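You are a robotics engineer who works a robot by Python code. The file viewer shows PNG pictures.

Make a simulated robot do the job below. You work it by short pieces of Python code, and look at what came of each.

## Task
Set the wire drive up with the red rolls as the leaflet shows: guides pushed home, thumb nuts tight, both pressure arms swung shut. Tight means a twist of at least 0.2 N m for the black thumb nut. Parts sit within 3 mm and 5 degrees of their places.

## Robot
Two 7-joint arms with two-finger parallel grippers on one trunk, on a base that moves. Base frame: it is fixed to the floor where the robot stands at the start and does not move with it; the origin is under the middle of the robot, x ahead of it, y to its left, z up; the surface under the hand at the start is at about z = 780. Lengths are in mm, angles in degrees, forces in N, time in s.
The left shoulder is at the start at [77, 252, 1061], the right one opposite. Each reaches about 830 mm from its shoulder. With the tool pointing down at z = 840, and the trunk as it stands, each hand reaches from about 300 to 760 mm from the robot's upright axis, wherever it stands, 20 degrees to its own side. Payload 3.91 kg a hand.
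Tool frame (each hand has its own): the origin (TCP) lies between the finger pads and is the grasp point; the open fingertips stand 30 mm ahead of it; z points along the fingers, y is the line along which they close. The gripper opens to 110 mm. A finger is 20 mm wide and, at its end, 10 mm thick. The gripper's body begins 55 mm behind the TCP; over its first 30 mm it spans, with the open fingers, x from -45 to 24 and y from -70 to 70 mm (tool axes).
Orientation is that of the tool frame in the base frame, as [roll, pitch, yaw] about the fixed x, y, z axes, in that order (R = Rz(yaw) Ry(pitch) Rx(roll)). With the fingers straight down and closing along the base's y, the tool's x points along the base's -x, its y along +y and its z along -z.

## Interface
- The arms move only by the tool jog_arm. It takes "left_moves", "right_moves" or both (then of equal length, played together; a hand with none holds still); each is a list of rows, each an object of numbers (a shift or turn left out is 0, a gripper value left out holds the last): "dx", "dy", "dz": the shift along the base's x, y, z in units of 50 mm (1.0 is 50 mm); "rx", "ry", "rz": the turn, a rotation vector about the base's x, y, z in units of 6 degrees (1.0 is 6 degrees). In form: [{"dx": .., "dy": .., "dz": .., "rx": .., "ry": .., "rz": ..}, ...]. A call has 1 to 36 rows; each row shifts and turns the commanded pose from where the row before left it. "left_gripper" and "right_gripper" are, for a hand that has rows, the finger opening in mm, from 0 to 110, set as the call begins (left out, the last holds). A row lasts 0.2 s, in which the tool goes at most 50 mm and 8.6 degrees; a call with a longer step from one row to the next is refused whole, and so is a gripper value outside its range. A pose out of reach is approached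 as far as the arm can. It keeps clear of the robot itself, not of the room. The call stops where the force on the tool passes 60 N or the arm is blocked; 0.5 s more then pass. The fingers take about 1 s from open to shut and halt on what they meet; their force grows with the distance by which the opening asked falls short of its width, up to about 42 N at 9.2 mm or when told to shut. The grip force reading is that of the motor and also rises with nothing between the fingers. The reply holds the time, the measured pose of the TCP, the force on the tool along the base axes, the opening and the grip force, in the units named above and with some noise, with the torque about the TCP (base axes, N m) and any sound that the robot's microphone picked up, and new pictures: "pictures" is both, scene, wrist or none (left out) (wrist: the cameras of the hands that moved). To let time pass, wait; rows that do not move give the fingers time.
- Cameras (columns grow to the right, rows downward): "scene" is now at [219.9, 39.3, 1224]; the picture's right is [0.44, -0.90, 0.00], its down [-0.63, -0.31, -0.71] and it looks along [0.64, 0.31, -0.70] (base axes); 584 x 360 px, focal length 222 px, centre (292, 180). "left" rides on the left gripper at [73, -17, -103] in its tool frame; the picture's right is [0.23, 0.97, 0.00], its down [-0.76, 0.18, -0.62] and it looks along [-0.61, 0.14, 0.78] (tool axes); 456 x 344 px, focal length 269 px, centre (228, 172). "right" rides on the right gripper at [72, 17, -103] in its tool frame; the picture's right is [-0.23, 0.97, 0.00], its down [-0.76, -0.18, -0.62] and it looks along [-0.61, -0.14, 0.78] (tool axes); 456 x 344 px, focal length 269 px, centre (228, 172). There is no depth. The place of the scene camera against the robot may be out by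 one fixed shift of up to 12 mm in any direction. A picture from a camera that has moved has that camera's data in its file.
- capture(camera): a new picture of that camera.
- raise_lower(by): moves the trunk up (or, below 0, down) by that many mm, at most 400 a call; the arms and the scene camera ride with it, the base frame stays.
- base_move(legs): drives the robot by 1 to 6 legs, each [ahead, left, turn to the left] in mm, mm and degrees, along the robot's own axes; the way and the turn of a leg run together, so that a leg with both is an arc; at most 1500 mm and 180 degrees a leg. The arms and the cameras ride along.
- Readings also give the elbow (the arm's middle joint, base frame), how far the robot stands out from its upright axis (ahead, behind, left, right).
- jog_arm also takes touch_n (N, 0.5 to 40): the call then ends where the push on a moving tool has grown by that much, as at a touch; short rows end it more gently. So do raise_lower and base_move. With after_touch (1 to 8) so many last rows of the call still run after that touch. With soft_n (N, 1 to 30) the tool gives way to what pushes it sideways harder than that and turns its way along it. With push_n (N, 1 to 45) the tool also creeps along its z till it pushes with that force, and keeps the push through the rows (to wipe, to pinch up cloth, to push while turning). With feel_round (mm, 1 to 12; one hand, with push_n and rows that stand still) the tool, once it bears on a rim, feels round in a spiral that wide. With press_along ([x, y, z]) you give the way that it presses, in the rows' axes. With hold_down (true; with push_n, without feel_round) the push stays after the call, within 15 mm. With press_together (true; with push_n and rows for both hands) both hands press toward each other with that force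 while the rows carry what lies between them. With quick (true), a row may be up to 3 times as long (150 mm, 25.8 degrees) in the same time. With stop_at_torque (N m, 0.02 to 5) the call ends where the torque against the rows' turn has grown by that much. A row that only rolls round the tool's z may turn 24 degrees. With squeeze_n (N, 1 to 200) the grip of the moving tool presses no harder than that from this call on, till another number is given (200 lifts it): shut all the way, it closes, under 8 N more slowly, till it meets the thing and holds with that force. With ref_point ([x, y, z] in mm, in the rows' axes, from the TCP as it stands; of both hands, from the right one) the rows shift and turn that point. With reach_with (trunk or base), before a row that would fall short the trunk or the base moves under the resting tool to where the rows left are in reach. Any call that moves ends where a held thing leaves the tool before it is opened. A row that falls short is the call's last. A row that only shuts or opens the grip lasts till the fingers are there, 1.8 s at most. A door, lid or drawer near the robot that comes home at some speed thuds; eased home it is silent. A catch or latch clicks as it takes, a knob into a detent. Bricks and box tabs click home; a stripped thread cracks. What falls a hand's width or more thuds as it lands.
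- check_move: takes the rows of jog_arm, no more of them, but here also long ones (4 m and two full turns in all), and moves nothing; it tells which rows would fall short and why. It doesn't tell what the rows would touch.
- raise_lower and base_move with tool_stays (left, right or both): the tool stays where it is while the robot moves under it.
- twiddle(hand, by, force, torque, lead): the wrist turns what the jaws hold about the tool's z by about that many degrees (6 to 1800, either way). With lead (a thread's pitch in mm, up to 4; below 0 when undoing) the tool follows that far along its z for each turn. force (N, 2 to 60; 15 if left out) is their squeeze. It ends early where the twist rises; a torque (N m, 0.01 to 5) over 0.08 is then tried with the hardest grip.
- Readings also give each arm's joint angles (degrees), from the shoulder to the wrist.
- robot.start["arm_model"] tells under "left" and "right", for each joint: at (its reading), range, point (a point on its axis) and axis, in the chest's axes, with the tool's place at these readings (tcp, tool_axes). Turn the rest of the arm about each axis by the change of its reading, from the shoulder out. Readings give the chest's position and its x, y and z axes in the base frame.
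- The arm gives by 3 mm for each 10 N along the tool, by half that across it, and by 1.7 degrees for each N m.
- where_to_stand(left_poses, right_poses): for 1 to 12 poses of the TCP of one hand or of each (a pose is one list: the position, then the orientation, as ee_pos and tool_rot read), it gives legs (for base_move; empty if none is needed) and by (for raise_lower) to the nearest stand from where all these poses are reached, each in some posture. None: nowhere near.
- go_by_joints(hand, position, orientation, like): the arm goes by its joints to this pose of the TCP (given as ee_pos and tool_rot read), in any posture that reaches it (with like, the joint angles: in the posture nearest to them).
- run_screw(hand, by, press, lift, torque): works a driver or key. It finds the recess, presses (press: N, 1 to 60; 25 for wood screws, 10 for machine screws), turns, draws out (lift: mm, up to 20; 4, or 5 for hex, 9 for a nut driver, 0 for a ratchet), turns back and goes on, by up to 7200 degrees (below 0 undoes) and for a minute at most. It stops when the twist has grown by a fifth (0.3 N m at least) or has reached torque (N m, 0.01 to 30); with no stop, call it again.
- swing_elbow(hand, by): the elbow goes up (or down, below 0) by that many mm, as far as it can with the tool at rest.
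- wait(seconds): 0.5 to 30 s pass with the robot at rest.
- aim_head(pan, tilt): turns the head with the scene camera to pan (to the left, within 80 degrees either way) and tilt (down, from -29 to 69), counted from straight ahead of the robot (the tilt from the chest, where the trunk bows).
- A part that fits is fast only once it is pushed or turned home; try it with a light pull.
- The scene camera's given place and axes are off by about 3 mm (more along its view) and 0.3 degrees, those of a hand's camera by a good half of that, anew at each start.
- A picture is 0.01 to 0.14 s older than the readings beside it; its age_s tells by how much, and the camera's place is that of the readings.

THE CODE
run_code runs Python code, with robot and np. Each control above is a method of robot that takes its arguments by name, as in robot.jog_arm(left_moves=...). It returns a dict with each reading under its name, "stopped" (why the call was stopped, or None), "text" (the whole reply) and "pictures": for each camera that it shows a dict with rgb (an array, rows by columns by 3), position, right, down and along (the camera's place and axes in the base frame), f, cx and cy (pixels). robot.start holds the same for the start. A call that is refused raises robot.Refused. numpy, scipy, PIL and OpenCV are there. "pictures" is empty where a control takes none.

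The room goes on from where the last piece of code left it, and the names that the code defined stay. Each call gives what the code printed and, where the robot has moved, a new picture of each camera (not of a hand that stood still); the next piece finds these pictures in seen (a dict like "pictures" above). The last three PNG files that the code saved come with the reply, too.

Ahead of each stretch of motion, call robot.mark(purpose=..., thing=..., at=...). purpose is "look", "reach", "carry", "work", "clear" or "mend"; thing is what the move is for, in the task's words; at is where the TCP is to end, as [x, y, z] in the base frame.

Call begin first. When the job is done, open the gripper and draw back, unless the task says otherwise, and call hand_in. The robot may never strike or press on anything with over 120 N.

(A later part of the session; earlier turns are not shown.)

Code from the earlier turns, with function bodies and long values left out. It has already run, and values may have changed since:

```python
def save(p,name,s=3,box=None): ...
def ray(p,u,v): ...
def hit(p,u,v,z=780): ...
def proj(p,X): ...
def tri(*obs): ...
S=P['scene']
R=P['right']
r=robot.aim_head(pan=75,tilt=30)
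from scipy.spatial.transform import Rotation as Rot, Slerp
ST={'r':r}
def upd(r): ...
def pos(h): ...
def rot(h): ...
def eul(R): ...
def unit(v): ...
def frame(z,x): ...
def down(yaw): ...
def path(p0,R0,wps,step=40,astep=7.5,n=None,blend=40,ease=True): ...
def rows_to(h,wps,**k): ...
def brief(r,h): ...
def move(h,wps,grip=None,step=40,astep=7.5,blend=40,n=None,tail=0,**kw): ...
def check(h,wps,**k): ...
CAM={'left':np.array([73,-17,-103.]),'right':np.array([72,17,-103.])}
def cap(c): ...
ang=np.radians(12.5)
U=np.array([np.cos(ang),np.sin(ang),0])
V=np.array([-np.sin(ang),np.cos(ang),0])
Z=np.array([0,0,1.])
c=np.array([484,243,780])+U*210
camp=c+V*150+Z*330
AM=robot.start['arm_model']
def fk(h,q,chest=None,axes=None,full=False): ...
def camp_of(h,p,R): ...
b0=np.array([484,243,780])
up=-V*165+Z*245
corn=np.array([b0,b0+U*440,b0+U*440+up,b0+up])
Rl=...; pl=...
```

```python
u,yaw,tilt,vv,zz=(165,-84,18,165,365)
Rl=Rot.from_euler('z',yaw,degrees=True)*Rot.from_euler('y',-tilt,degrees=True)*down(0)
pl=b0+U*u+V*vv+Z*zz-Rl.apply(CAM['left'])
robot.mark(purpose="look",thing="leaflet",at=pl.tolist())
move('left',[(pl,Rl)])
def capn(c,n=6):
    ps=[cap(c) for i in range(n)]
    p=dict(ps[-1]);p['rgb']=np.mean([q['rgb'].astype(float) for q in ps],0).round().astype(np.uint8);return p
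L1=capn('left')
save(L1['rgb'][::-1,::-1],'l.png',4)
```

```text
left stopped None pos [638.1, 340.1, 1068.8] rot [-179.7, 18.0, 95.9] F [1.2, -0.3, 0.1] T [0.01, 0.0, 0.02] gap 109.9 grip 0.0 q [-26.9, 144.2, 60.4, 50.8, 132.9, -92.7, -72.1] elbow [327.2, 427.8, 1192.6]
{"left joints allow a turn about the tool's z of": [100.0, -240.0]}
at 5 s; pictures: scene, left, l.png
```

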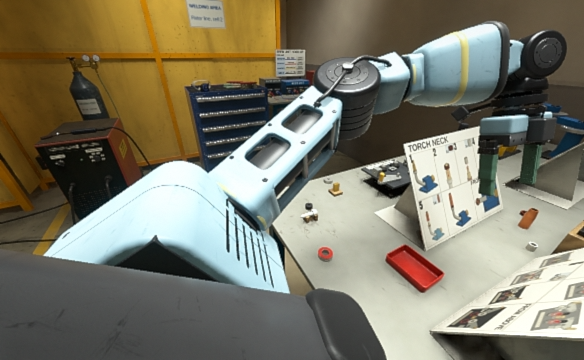

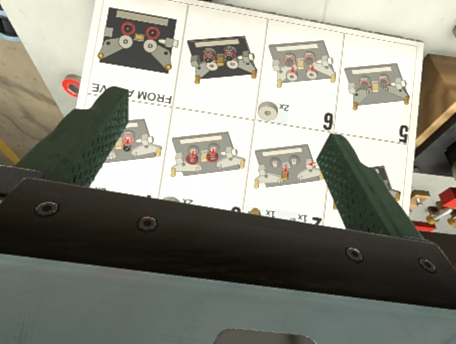

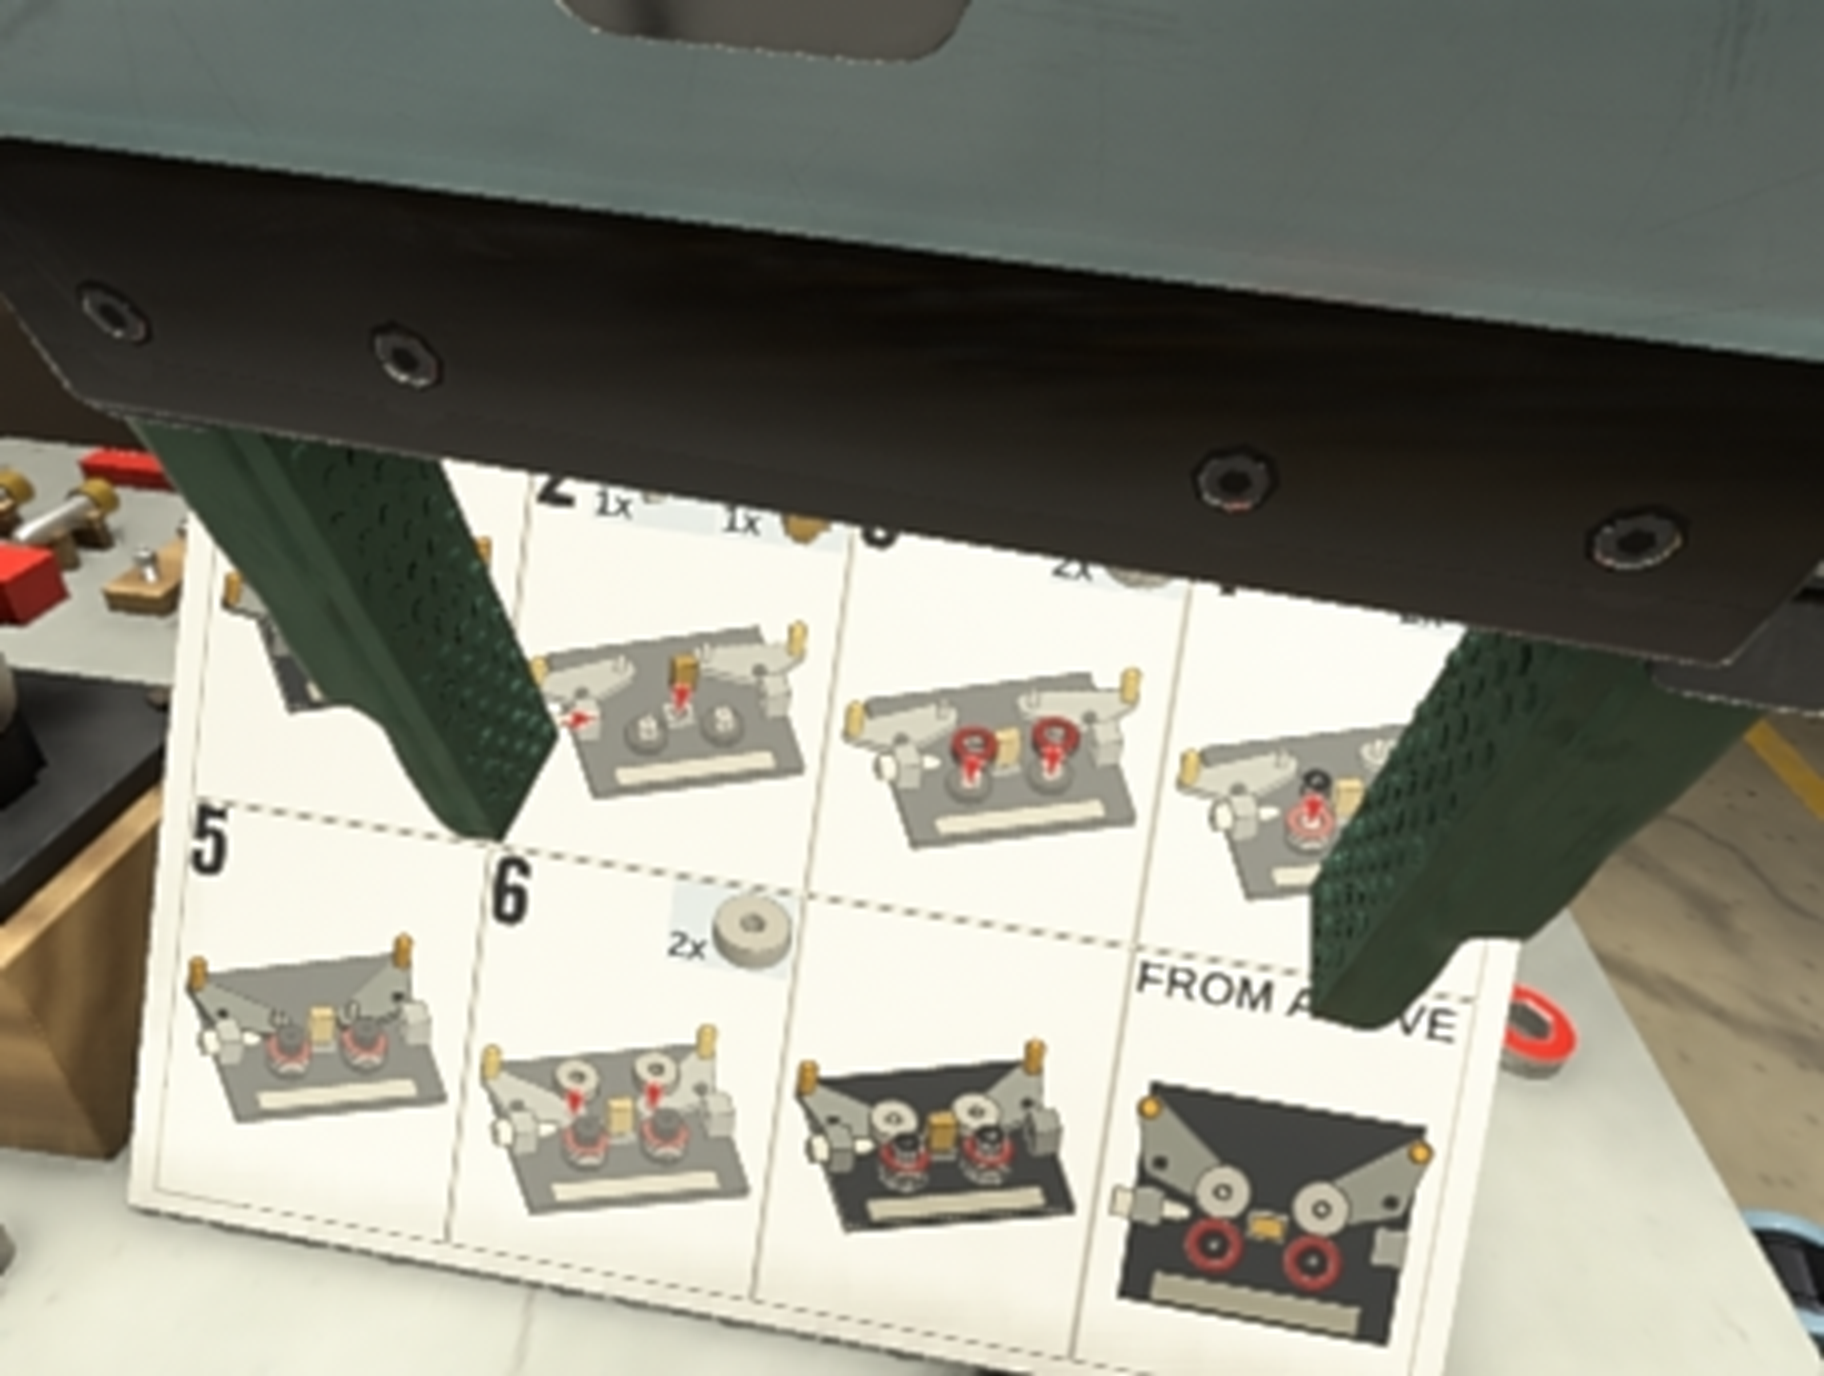

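```python
for u,yaw,tilt,vv,zz in [(190,-84,30,60,370),(190,-84,25,40,370),(200,-86,35,80,360)]:
    Rl=Rot.from_euler('z',yaw,degrees=True)*Rot.from_euler('y',-tilt,degrees=True)*down(0)
    pl=b0+U*u+V*vv+Z*zz-Rl.apply(CAM['left'])
    print(pl,(pl-b0)@V,proj(camp_of('left',pl,Rl),[corn[0]+up*.47,corn[1]+up*.47,corn[2],corn[3]]).round())
    check('left',[(pl,Rl)])
print(proj(L1,corn))
print(hit(L1,455-130/4,343-1205/4))
print(tri((S,1075/3,168/3),(S,1075/3+.01,168/3)) if 0 else hit(S,1075/3,168/3,1023))
save(L1['rgb'][::-1,::-1],'l.png',8,(190,230,380,344))
```

```text
[ 685.41  230.39 1097.3 ] -55.9068733289842 [[ 15. -91.]
 [535.  -2.]
 [474. 173.]
 [ 19. 108.]]
left hand would fall short: row 3, 4, 5 (row 3: joint 2 at its end (1 is at the shoulder); short by 32.0 mm and 3.0 degrees; another posture of the arm reaches the last pose; with reach_with the robot looks for a place from which the rows are in reach)
[ 689.21  215.86 1087.5 ] -70.90949993573868 [[  6. -80.]
 [533.   6.]
 [487. 185.]
 [  1. 120.]]
left hand would fall short: row 2, 3, 4, 5 (row 2: joint 2 at its end (1 is at the shoulder); short by 9.0 mm and 0.0 degrees; another posture of the arm reaches the last pose; with reach_with the robot looks for a place from which the rows are in reach)
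[ 687.2   246.99 1097.5 ] -40.083476753009364 [[ 19. -87.]
 [546. -14.]
 [471. 166.]
 [ 34. 106.]]
left hand would fall short: row 2, 3, 4 (row 2: joint 2 at its end (1 is at the shoulder); short by 14.0 mm and 2.0 degrees; another posture of the arm reaches the last pose; with reach_with the robot looks for a place from which the rows are in reach)
[[101.79 -16.28]
 [443.38  34.88]
 [415.7  259.56]
 [ 73.07 221.68]]
[897.39 322.01 780.  ]
[ 950.6   177.93 1023.  ]
at 5 s; pictures: scene, l.png
```

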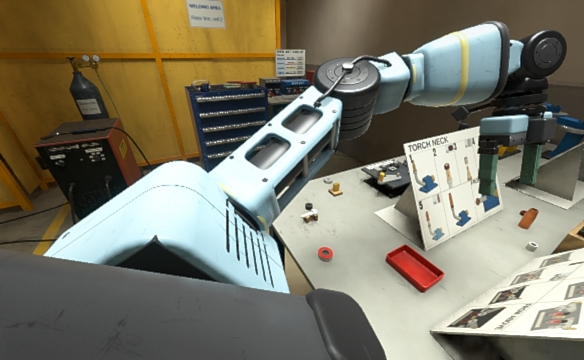

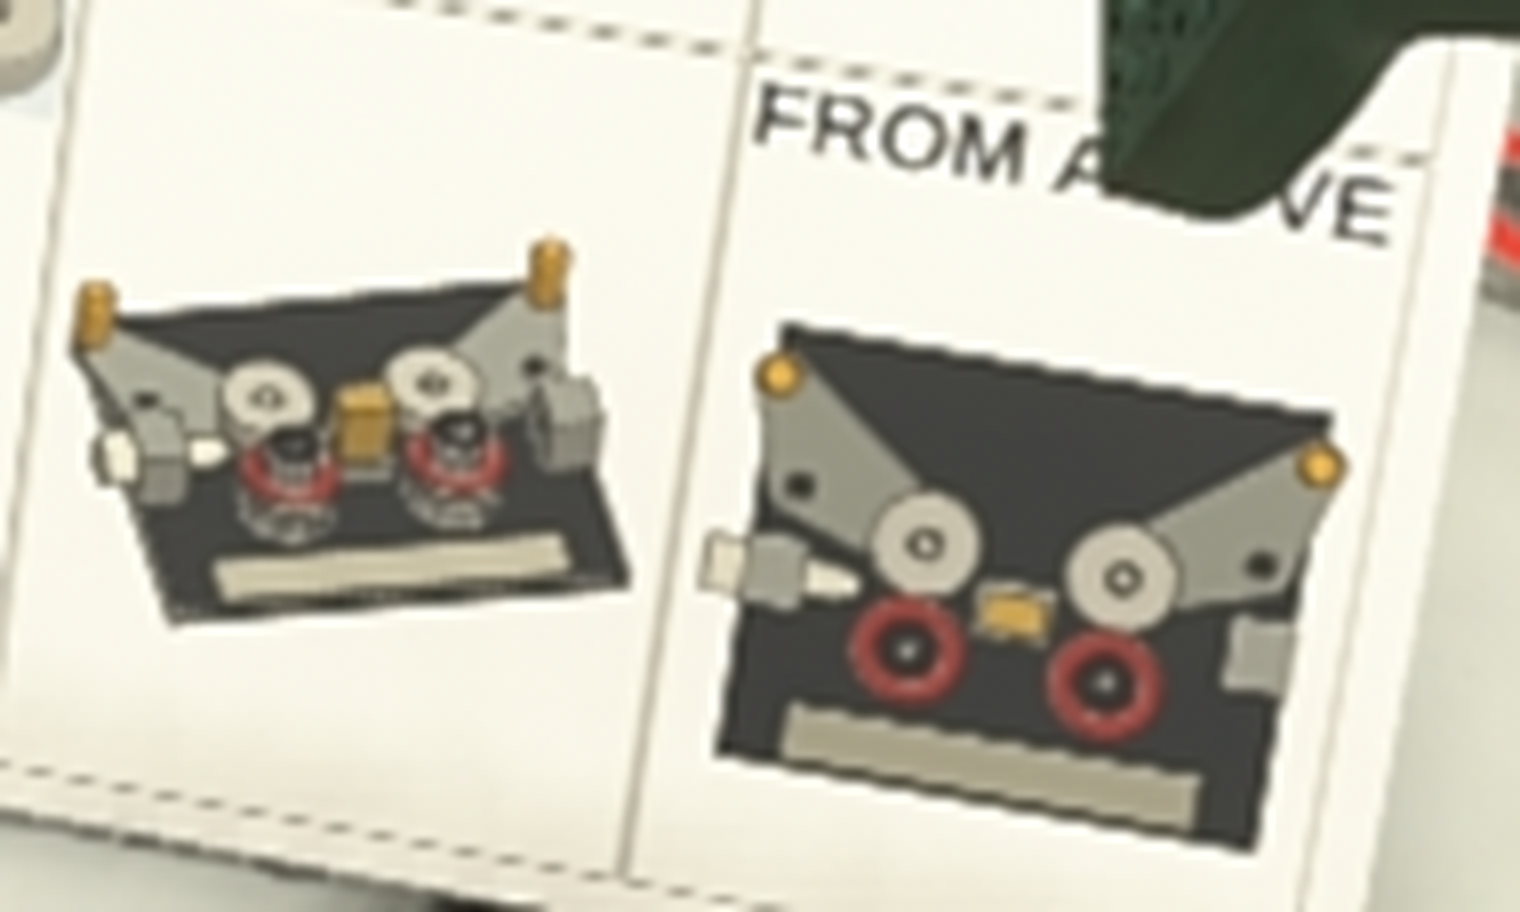

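```python
for u,yaw,tilt,vv,zz in [(130,-72,30,80,370),(140,-76,33,100,360),(150,-80,36,120,350),(120,-70,36,120,350)]:
    Rl=Rot.from_euler('z',yaw,degrees=True)*Rot.from_euler('y',-tilt,degrees=True)*down(0)
    pl=b0+U*u+V*vv+Z*zz-Rl.apply(CAM['left'])
    print(pl,(pl-b0)@V,proj(camp_of('left',pl,Rl),[corn[0]+up*.47,corn[1]+up*.47,corn[2],corn[3]]).round())
    check('left',[(pl,Rl)])
```

```text
[ 645.22  245.39 1097.3 ] -32.56232923006544 [[  46. -101.]
 [ 471.   69.]
 [ 417.  196.]
 [  24.  102.]]
every row is in reach
[ 643.91  261.21 1093.38] -16.835561046894433 [[ 54. -75.]
 [486.  61.]
 [427. 192.]
 [ 44. 114.]]
every row is in reach
[ 641.98  277.79 1089.58] -0.22781834618386163 [[ 66. -51.]
 [502.  53.]
 [438. 189.]
 [ 65. 123.]]
every row is in reach
[ 632.06  279.56 1089.58] 3.642019312032514 [[ 50. -83.]
 [448.  81.]
 [390. 194.]
 [ 35. 109.]]
every row is in reach
at 5 s; pictures: scene
```

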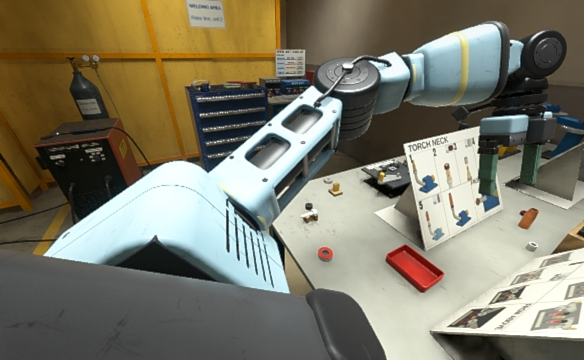

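```python
u,yaw,tilt,vv,zz=(150,-80,36,120,350)
Rl=Rot.from_euler('z',yaw,degrees=True)*Rot.from_euler('y',-tilt,degrees=True)*down(0)
pl=b0+U*u+V*vv+Z*zz-Rl.apply(CAM['left'])
robot.mark(purpose="look",thing="leaflet",at=pl.tolist())
move('left',[(pl,Rl)])
L2=capn('left')
save(L2['rgb'][::-1,::-1],'l.png',4,(0,90,456,344))
S3=capn('scene')
save(S3,'s.png',10,(290,150,430,270))
```

```text
left stopped None pos [641.6, 277.9, 1090.5] rot [179.9, 36.0, 100.2] F [0.6, 0.0, 0.1] T [-0.02, 0.0, 0.0] gap 109.9 grip 0.0 q [-31.0, 140.3, 72.1, 57.3, 139.3, -84.0, -62.4] elbow [325.4, 441.4, 1178.7]
{"left joints allow a turn about the tool's z of": [110.0, -240.0]}
at 6 s; pictures: scene, left, l.png, s.png
```

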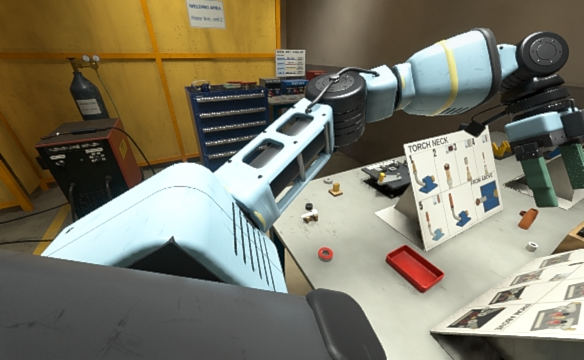

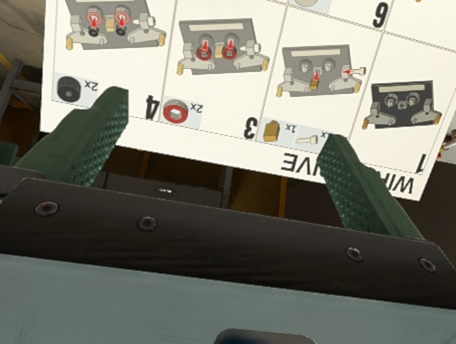

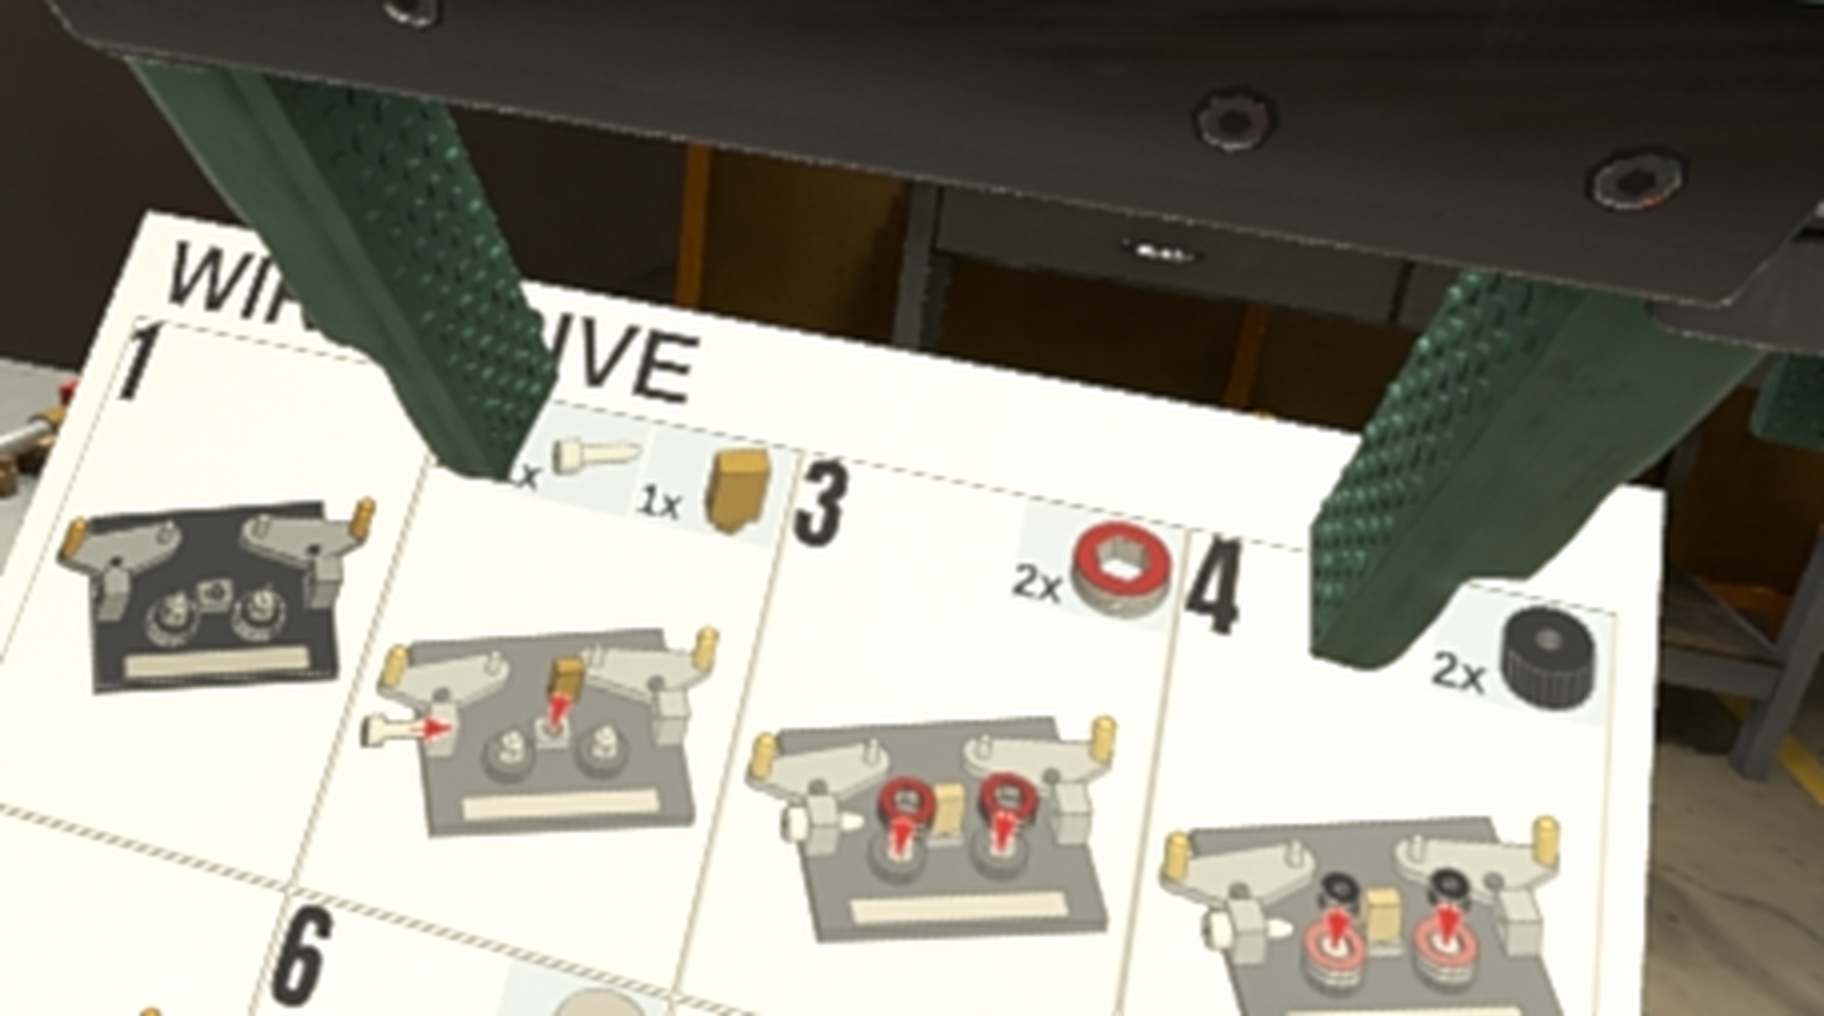

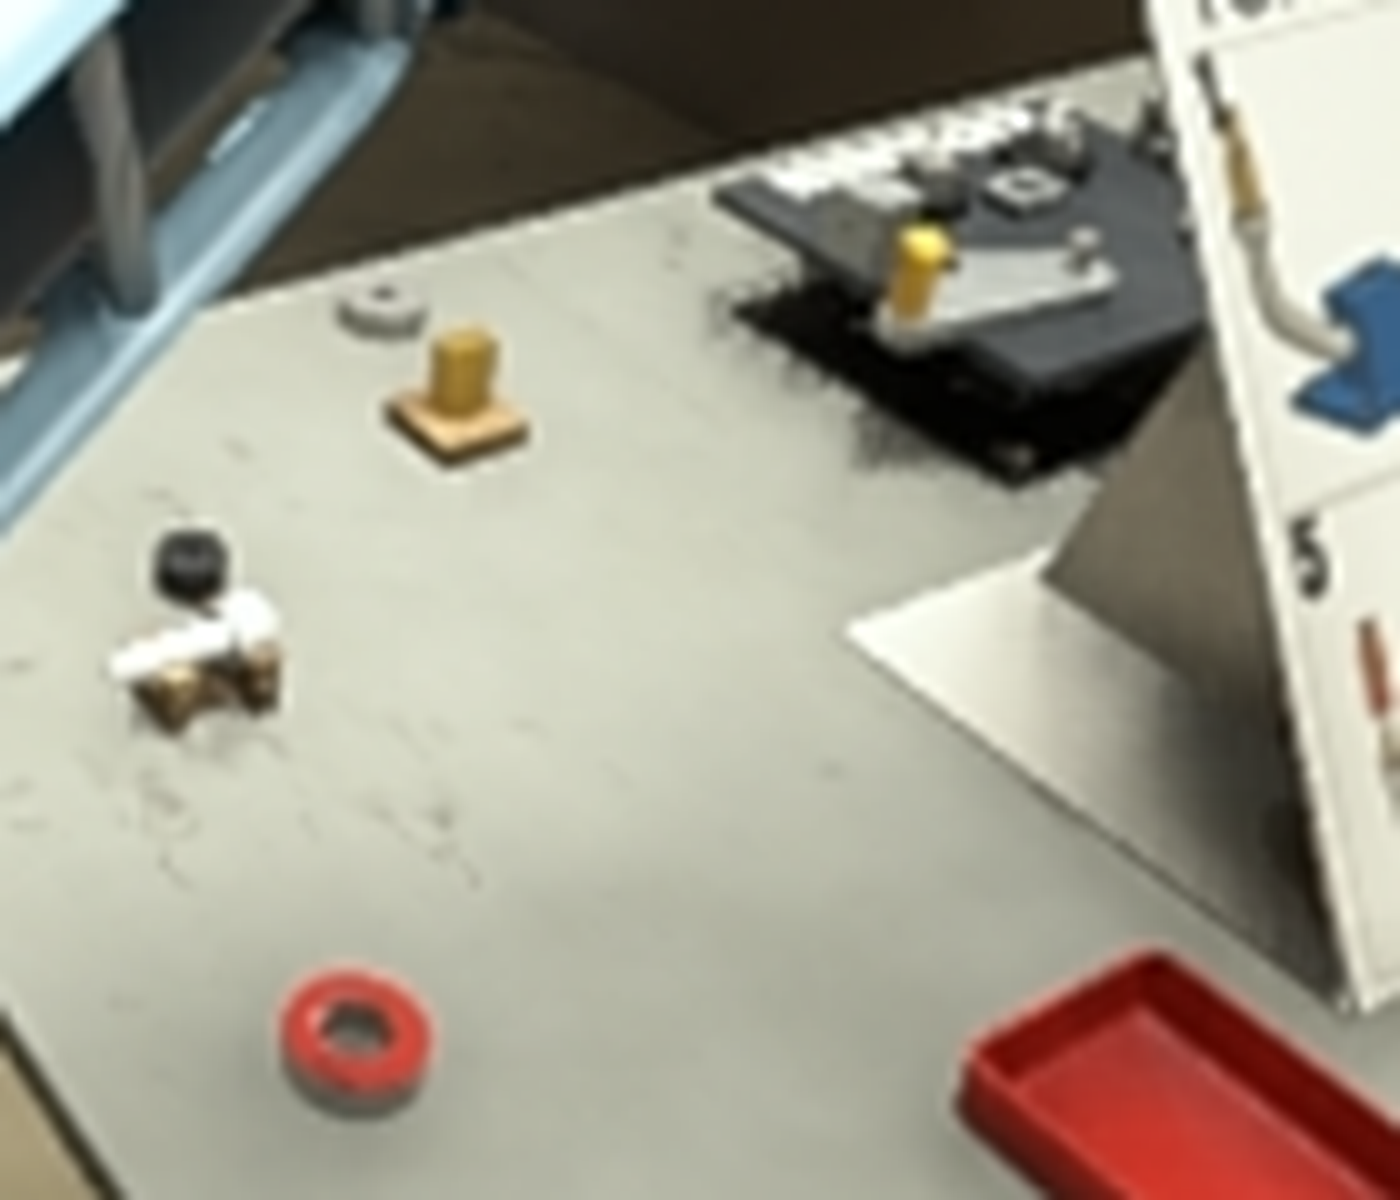

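```python
LOG=[]
def shot(h,n=6):
    p=capn(h,n)
    if h!='scene':
        p['tcp']=pos(h);p['R']=rot(h);p['gap']=ST['r'][h+'_finger_gap'];p['q']=ST['r'][h+'_joint angles']
        print('cam in tool',rot(h).inv().apply(p['position']-pos(h)),rot(h).inv().apply(p['along'])*100)
    p['h']=h;LOG.append(p);return p
def move2(lw,rw,lg=None,rg=None,step=40,astep=7.5,**kw):
    n=max(len(rows_to('left',lw,step=step,astep=astep)),len(rows_to('right',rw,step=step,astep=astep)))
    a=dict(left_moves=rows_to('left',lw,n=n,step=step,astep=astep),right_moves=rows_to('right',rw,n=n,step=step,astep=astep))
    if kw.pop('only_check',False):
        print(robot.check_move(**a)['text']);return
    if lg is not None:a['left_gripper']=lg
    if rg is not None:a['right_gripper']=rg
    r=upd(robot.jog_arm(**a,**kw));brief(r,'left');brief(r,'right');return r
print('cam in tool',rot('left').inv().apply(L2['position']-pos('left')))
lw=[([400,300,1130],down(-30))];rw=[([431,64,880],down(12.5))]
move2(lw,rw,only_check=True)
robot.mark(purpose="reach",thing="red roll",at=[431,64,812])
move2(lw,rw,rg=75)
R1=shot('right');save(R1,'r.png',4,(0,0,456,230))
L3=shot('left')
```

```text
cam in tool [  72.23  -13.48 -104.79]
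every row is in reach
left stopped None pos [401.2, 301.9, 1127.9] rot [179.7, -0.1, 150.0] F [-0.8, 0.7, -0.2] T [0.02, -0.01, -0.01] gap 109.9 grip 0.0 q [8.9, 126.3, 53.7, 110.2, 129.7, -98.9, 17.1] elbow [179.7, 505.3, 1255.0]
{"left joints allow a turn about the tool's z of": [200.0, -170.0], "right joints allow a turn about the tool's z of": [90.0, -250.0]}
right stopped None pos [428.1, 63.5, 879.1] rot [-179.9, -0.2, -167.7] F [-0.1, -0.6, -0.4] T [0.02, 0.02, 0.02] gap 75.1 grip 0.1 q [121.2, 3.7, -87.5, 96.1, 89.2, -92.6, 80.1] elbow [410.5, -245.1, 1054.1]
{"left joints allow a turn about the tool's z of": [200.0, -170.0], "right joints allow a turn about the tool's z of": [90.0, -250.0]}
cam in tool [  72.28   16.42 -105.08] [-60.79 -14.2   78.12]
cam in tool [  71.81  -15.98 -104.66] [-60.75  13.83  78.23]
at 8 s; pictures: scene, right, left, r.png
```

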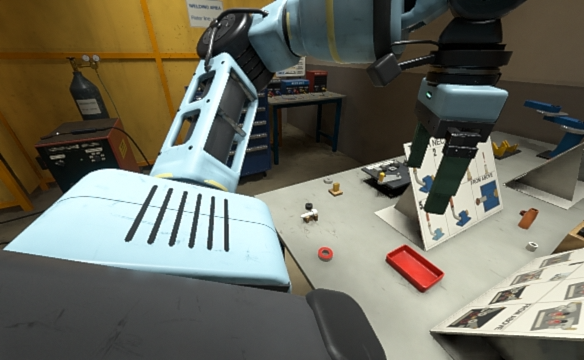

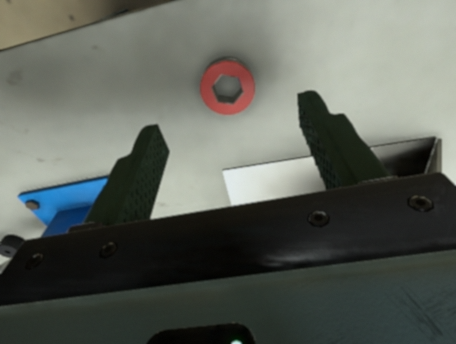

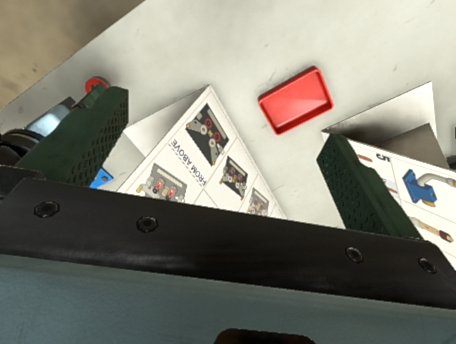

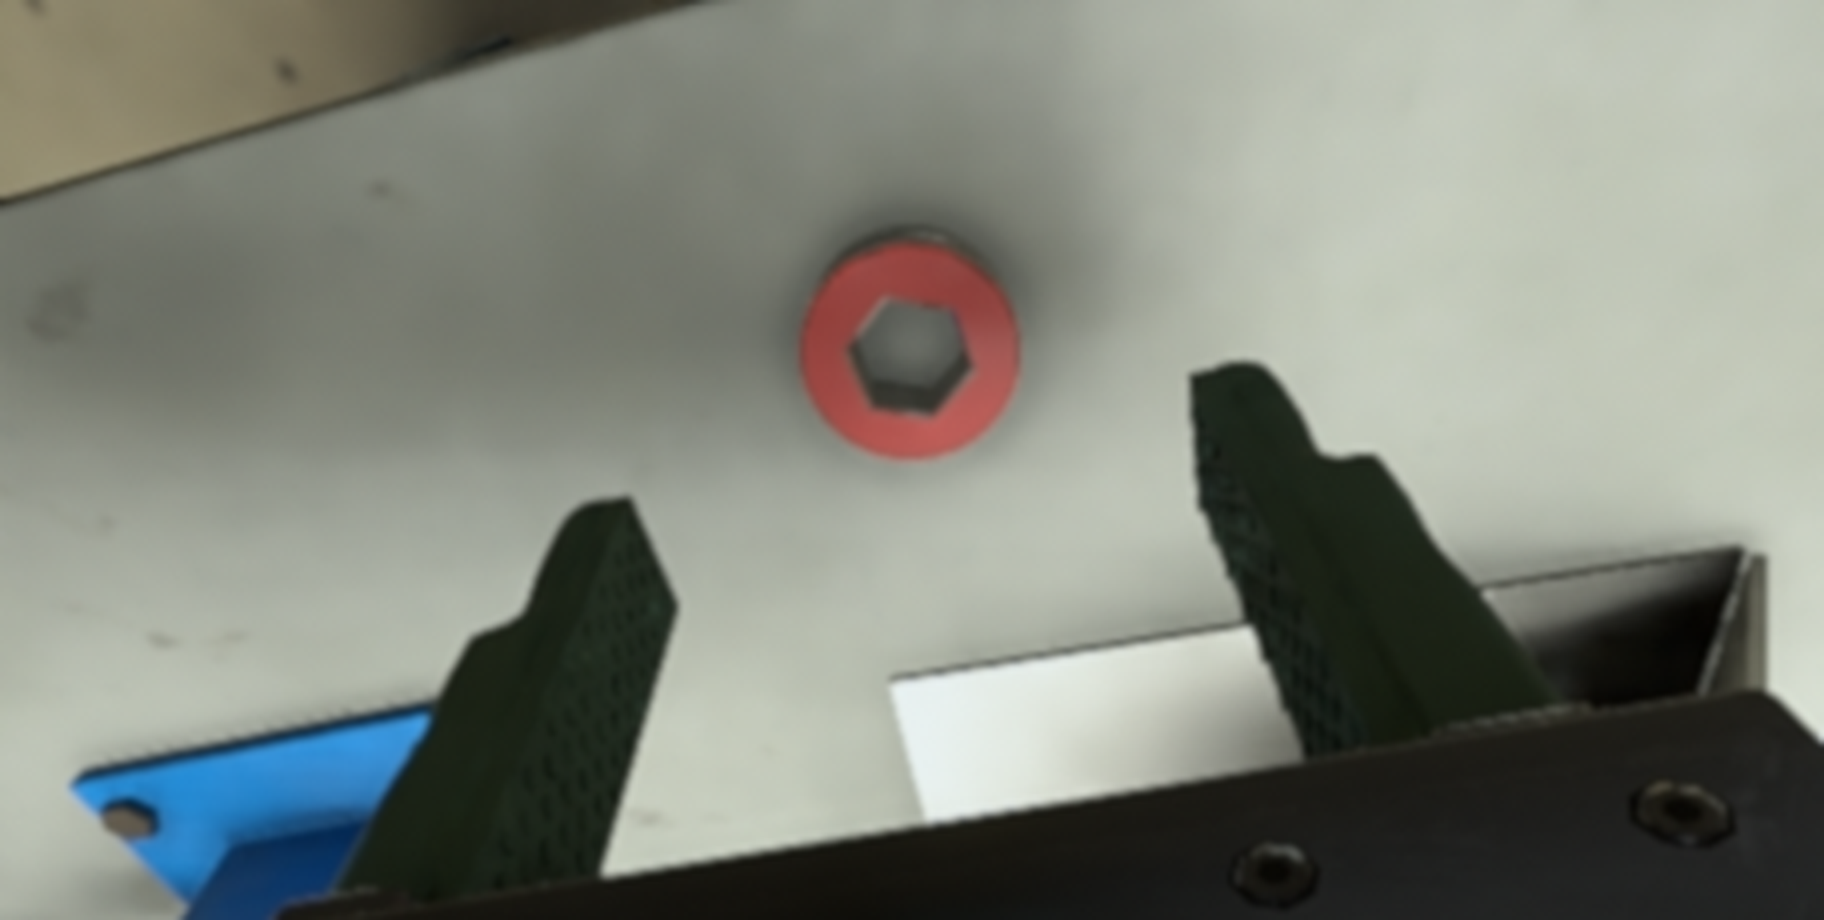

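```python
for i in range(2):
    c=robot.capture(camera='right');print(c['text'],list(c.keys()),c['pictures']['right']['position'])
for h in ['left','right']:
    print(h,fk(h,ST['r'][h+'_joint angles'])[0],pos(h))
print(ST['r']['chest position'],ST['r']['chest axes'],ST['r']['robot x, y, heading'])
print(R1['position']-rot('right').apply(CAM['right']),L3['position']-rot('left').apply(CAM['left']))
print(fk('left',[-31.0, 140.3, 72.1, 57.3, 139.3, -84.0, -62.4])[0],L2['position']-Rot.from_euler('xyz',[179.9,36,100.2],degrees=True).apply(CAM['left']))
print(fk('left',[-26.9, 144.2, 60.4, 50.8, 132.9, -92.7, -72.1])[0],L1['position']-Rot.from_euler('xyz',[-179.7,18,95.9],degrees=True).apply(CAM['left']))
print(tri((R,783/3,62/3),(R1,910/4,351/4)))
print(hit(R1,910/4,351/4,792),np.linalg.norm(hit(R1,801/4,351/4,792)-hit(R1,1020/4,351/4,792)))
print(tri((R,795/3,258/3),(R1,889/4,682/4)))
def toolcam(h): return camp_of(h,[0,0,0],Rot.identity())
for y in(-37.5,37.5):
    for x in (-10,10): print(x,y,proj(toolcam('right'),[x,y,30])*4)
```

```text
taken ['stopped', 'text', 'taken', 'pictures'] [354.3  64.4 984.4]
taken ['stopped', 'text', 'taken', 'pictures'] [354.3  64.4 984.4]
left [ 399.93  301.34 1126.8 ] [ 401.2  301.9 1127.9]
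right [427.7   63.85 877.78] [428.1  63.5 879.1]
[59.6, -0.3, 1070.5] [[0.8452, 0.0, -0.5345], [0.0, 1.0, 0.0], [0.5345, 0.0, 0.8452]] [1.2, -2.3, 0.1]
[427.96  62.88 881.18] [ 402.73  302.18 1129.56]
[ 641.87  277.08 1086.64] [ 644.98  278.95 1092.4 ]
[ 636.9   338.98 1066.74] [ 638.98  339.75 1068.72]
(array([428.28,  62.53, 792.02]), [0.005037887618075185, 0.005037887618070689])
[428.29  62.52 792.  ] 40.093132537323804
(array([516.52,  56.06, 777.73]), [0.22112803957490937, 0.22112803957490554])
-10 -37.5 [682.8  616.35]
10 -37.5 [631.53 500.96]
-10 37.5 [1186.74  516.75]
10 37.5 [1175.61  383.77]
at 8 s; pictures: none, as the robot has not moved
```

```python
from scipy.optimize import least_squares
obs=[(110.2,10,-1,129,131),(110.2,-10,-1,142.7,157.3),(110.2,10,1,332.7,86),(110.2,-10,1,332.3,117.3),(75.1,10,-1,157.5,124.3),(75.1,-10,-1,169.3,151.3),(75.1,10,1,298,93.8),(75.1,-10,1,299.5,126.3)]
def calfit(h,obs):
    def res(x):
        c=toolcam(h);c['position']=x[:3]
        return np.concatenate([proj(c,[xx*(1+x[4]),s*(g/2+x[3]),30])-[u,v] for g,xx,s,u,v in obs])
    o=least_squares(res,[*CAM[h],0,0]);print(o.x,o.fun);return o.x
x=calfit('right',obs)
CAM0={k:v.copy() for k,v in CAM.items()}
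```

```text
[  71.     16.04 -103.66    1.09   -0.07] [-0.39 -0.5  -0.28 -0.62 -0.02  0.42  0.06  1.51  0.11 -0.06  0.3  -0.04
 -0.29  0.18  0.53 -1.04]
at 8 s; pictures: none, as the robot has not moved
```

```python
CAM['right']=x[:3].copy()
def cal(p):
    q=dict(p);q.update(camp_of(p['h'],p['tcp'],p['R']));return q
t=hit(cal(R1),910/4,351/4,791);print(t)
robot.mark(purpose="reach",thing="red roll",at=[t[0],t[1],812.5])
move('right',[([t[0],t[1],812.5],down(12.5))],step=20)
R2=shot('right');save(R2,'r0.png',4,(100,40,356,200))
r=upd(robot.jog_arm(right_moves=[{'dx':0}],right_gripper=0));brief(r,'right')
R3=shot('right');save(R3,'r.png',6,(130,50,330,190))
```

```text
[429.16  62.22 791.  ]
right stopped None pos [429.7, 63.3, 813.1] rot [-180.0, 0.0, -167.2] F [0.4, -0.8, 0.7] T [-0.03, 0.03, -0.02] gap 75.1 grip 0.2 q [115.7, 3.7, -92.9, 94.8, 83.2, -87.3, 78.7] elbow [408.4, -244.7, 1022.7]
{"right joints allow a turn about the tool's z of": [90.0, -250.0]}
cam in tool [  70.88   16.62 -105.3 ] [-60.62 -14.13  78.26]
right stopped None pos [429.7, 63.1, 813.0] rot [179.7, 0.2, -167.2] F [-0.3, 1.2, 0.1] T [0.01, 0.01, -0.02] gap 38.7 grip 41.9 q [115.6, 4.0, -92.9, 95.2, 83.0, -87.0, 78.8] elbow [409.5, -245.7, 1020.9]
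{'left_mean force': [0.17, -0.24, -0.32], 'right_mean force': [0.08, 0.12, 0.37], "right joints allow a turn about the tool's z of": [90.0, -250.0]}
cam in tool [  70.72   16.7  -104.86] [-60.57 -14.31  78.28]
at 11 s; pictures: scene, right, r0.png, r.png
```

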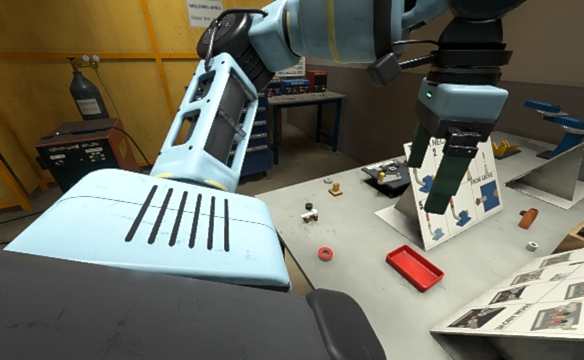

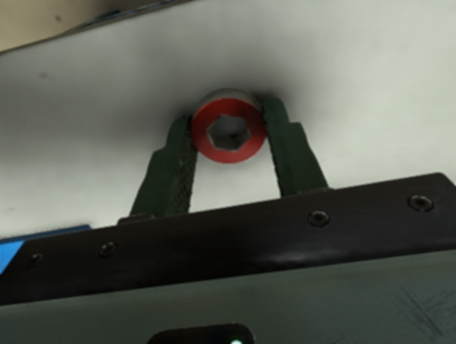

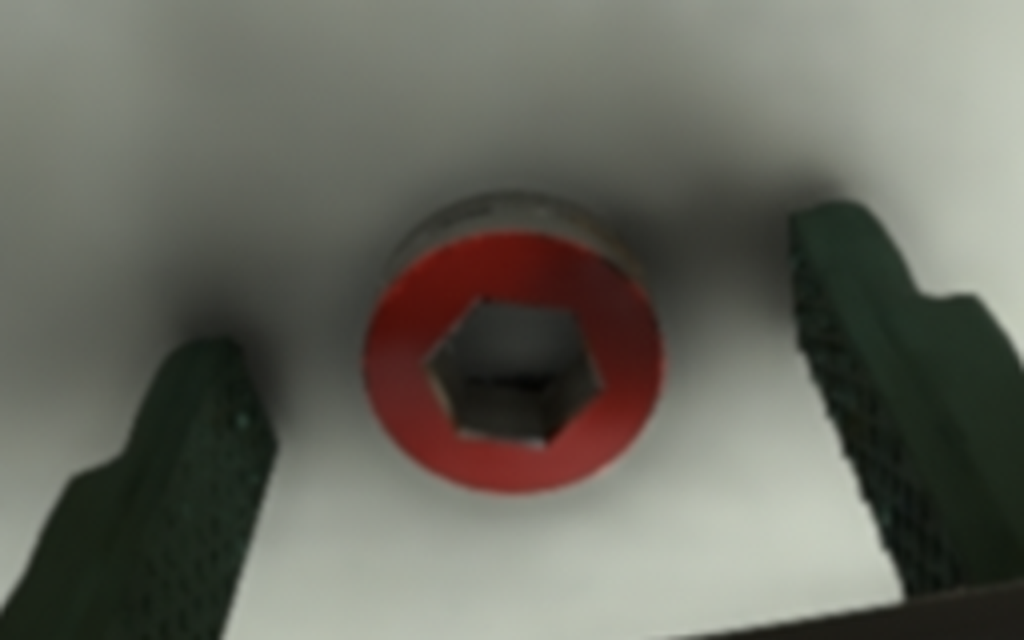

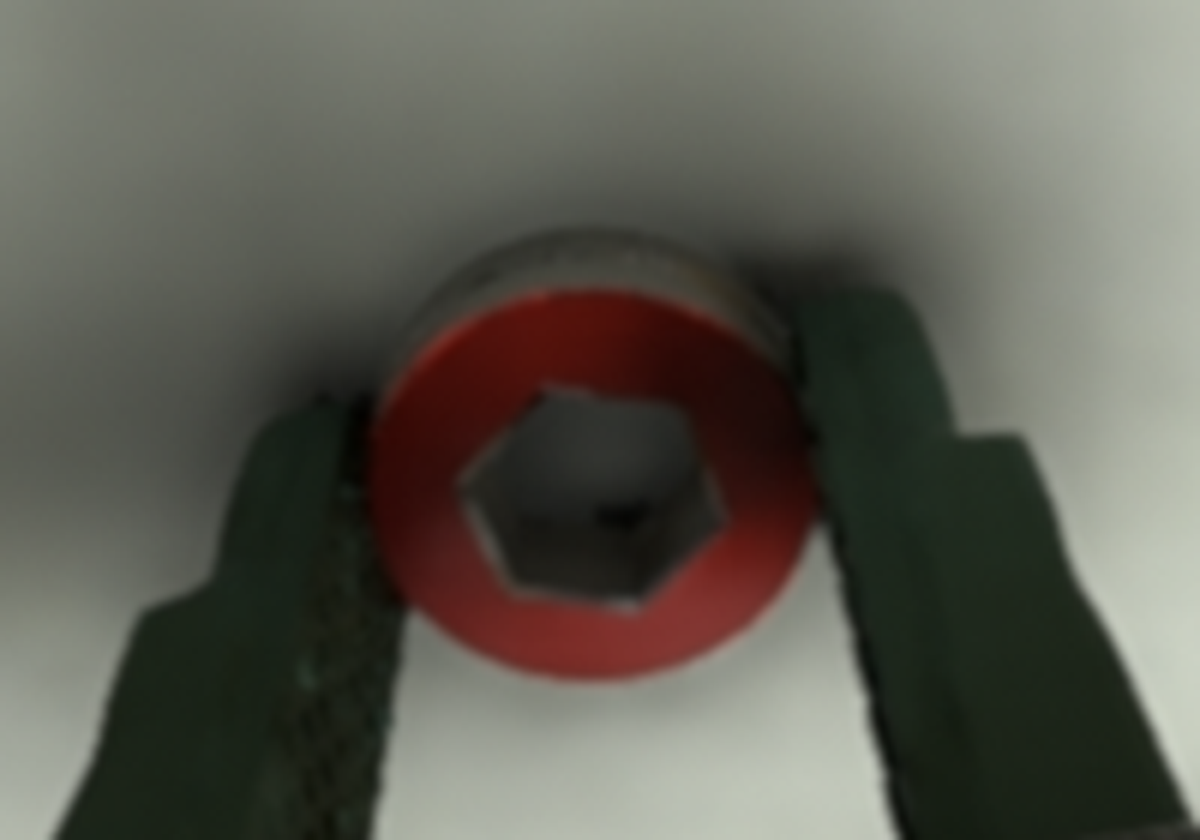

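```python
rw=[([420,50,900],down(12.5)),([380,-60,1050],down(12.5)),([370,-230,1070],down(12.5))]
check('right',rw)
robot.mark(purpose="carry",thing="red roll",at=[370,-230,1070])
move('right',rw)
R4=shot('right');save(R4,'r.png',4,(0,0,456,240))
r=upd(robot.aim_head(pan=0,tilt=48))
S4=shot('scene');save(S4,'s.png',3)
print(r['stands out'])
def uv(u,v,z): return U*u+V*v+Z*z
def touv(p): return np.array([p@U,p@V,p[2]])
H=-77.5
w=robot.where_to_stand(left_poses=[[*uv(510,550,830),*eul(down(H-90))],[*uv(1070,570,880),*eul(down(H-90))],[*uv(667,621,830),*eul(down(H-90))]],right_poses=[[*uv(895,600,880),*eul(down(H+90))],[*uv(458,386,812),*eul(down(H))]])
print(w['text'])
```

```text
every row is in reach
right stopped None pos [371.0, -230.8, 1069.3] rot [-180.0, 0.0, -167.6] F [-0.6, -0.6, -1.6] T [-0.04, -0.03, 0.0] gap 38.7 grip 42.2 q [145.1, 54.1, -76.8, 123.9, 120.0, -107.6, 63.8] elbow [277.2, -501.5, 1153.4]
{"right joints allow a turn about the tool's z of": [110.0, -240.0]}
cam in tool [  72.07   15.44 -104.5 ] [-60.7  -14.27  78.18]
[453.0, 312.0, 585.0, 573.0]
legs: None
by: None
at 16 s; pictures: scene, right, r.png, s.png
```

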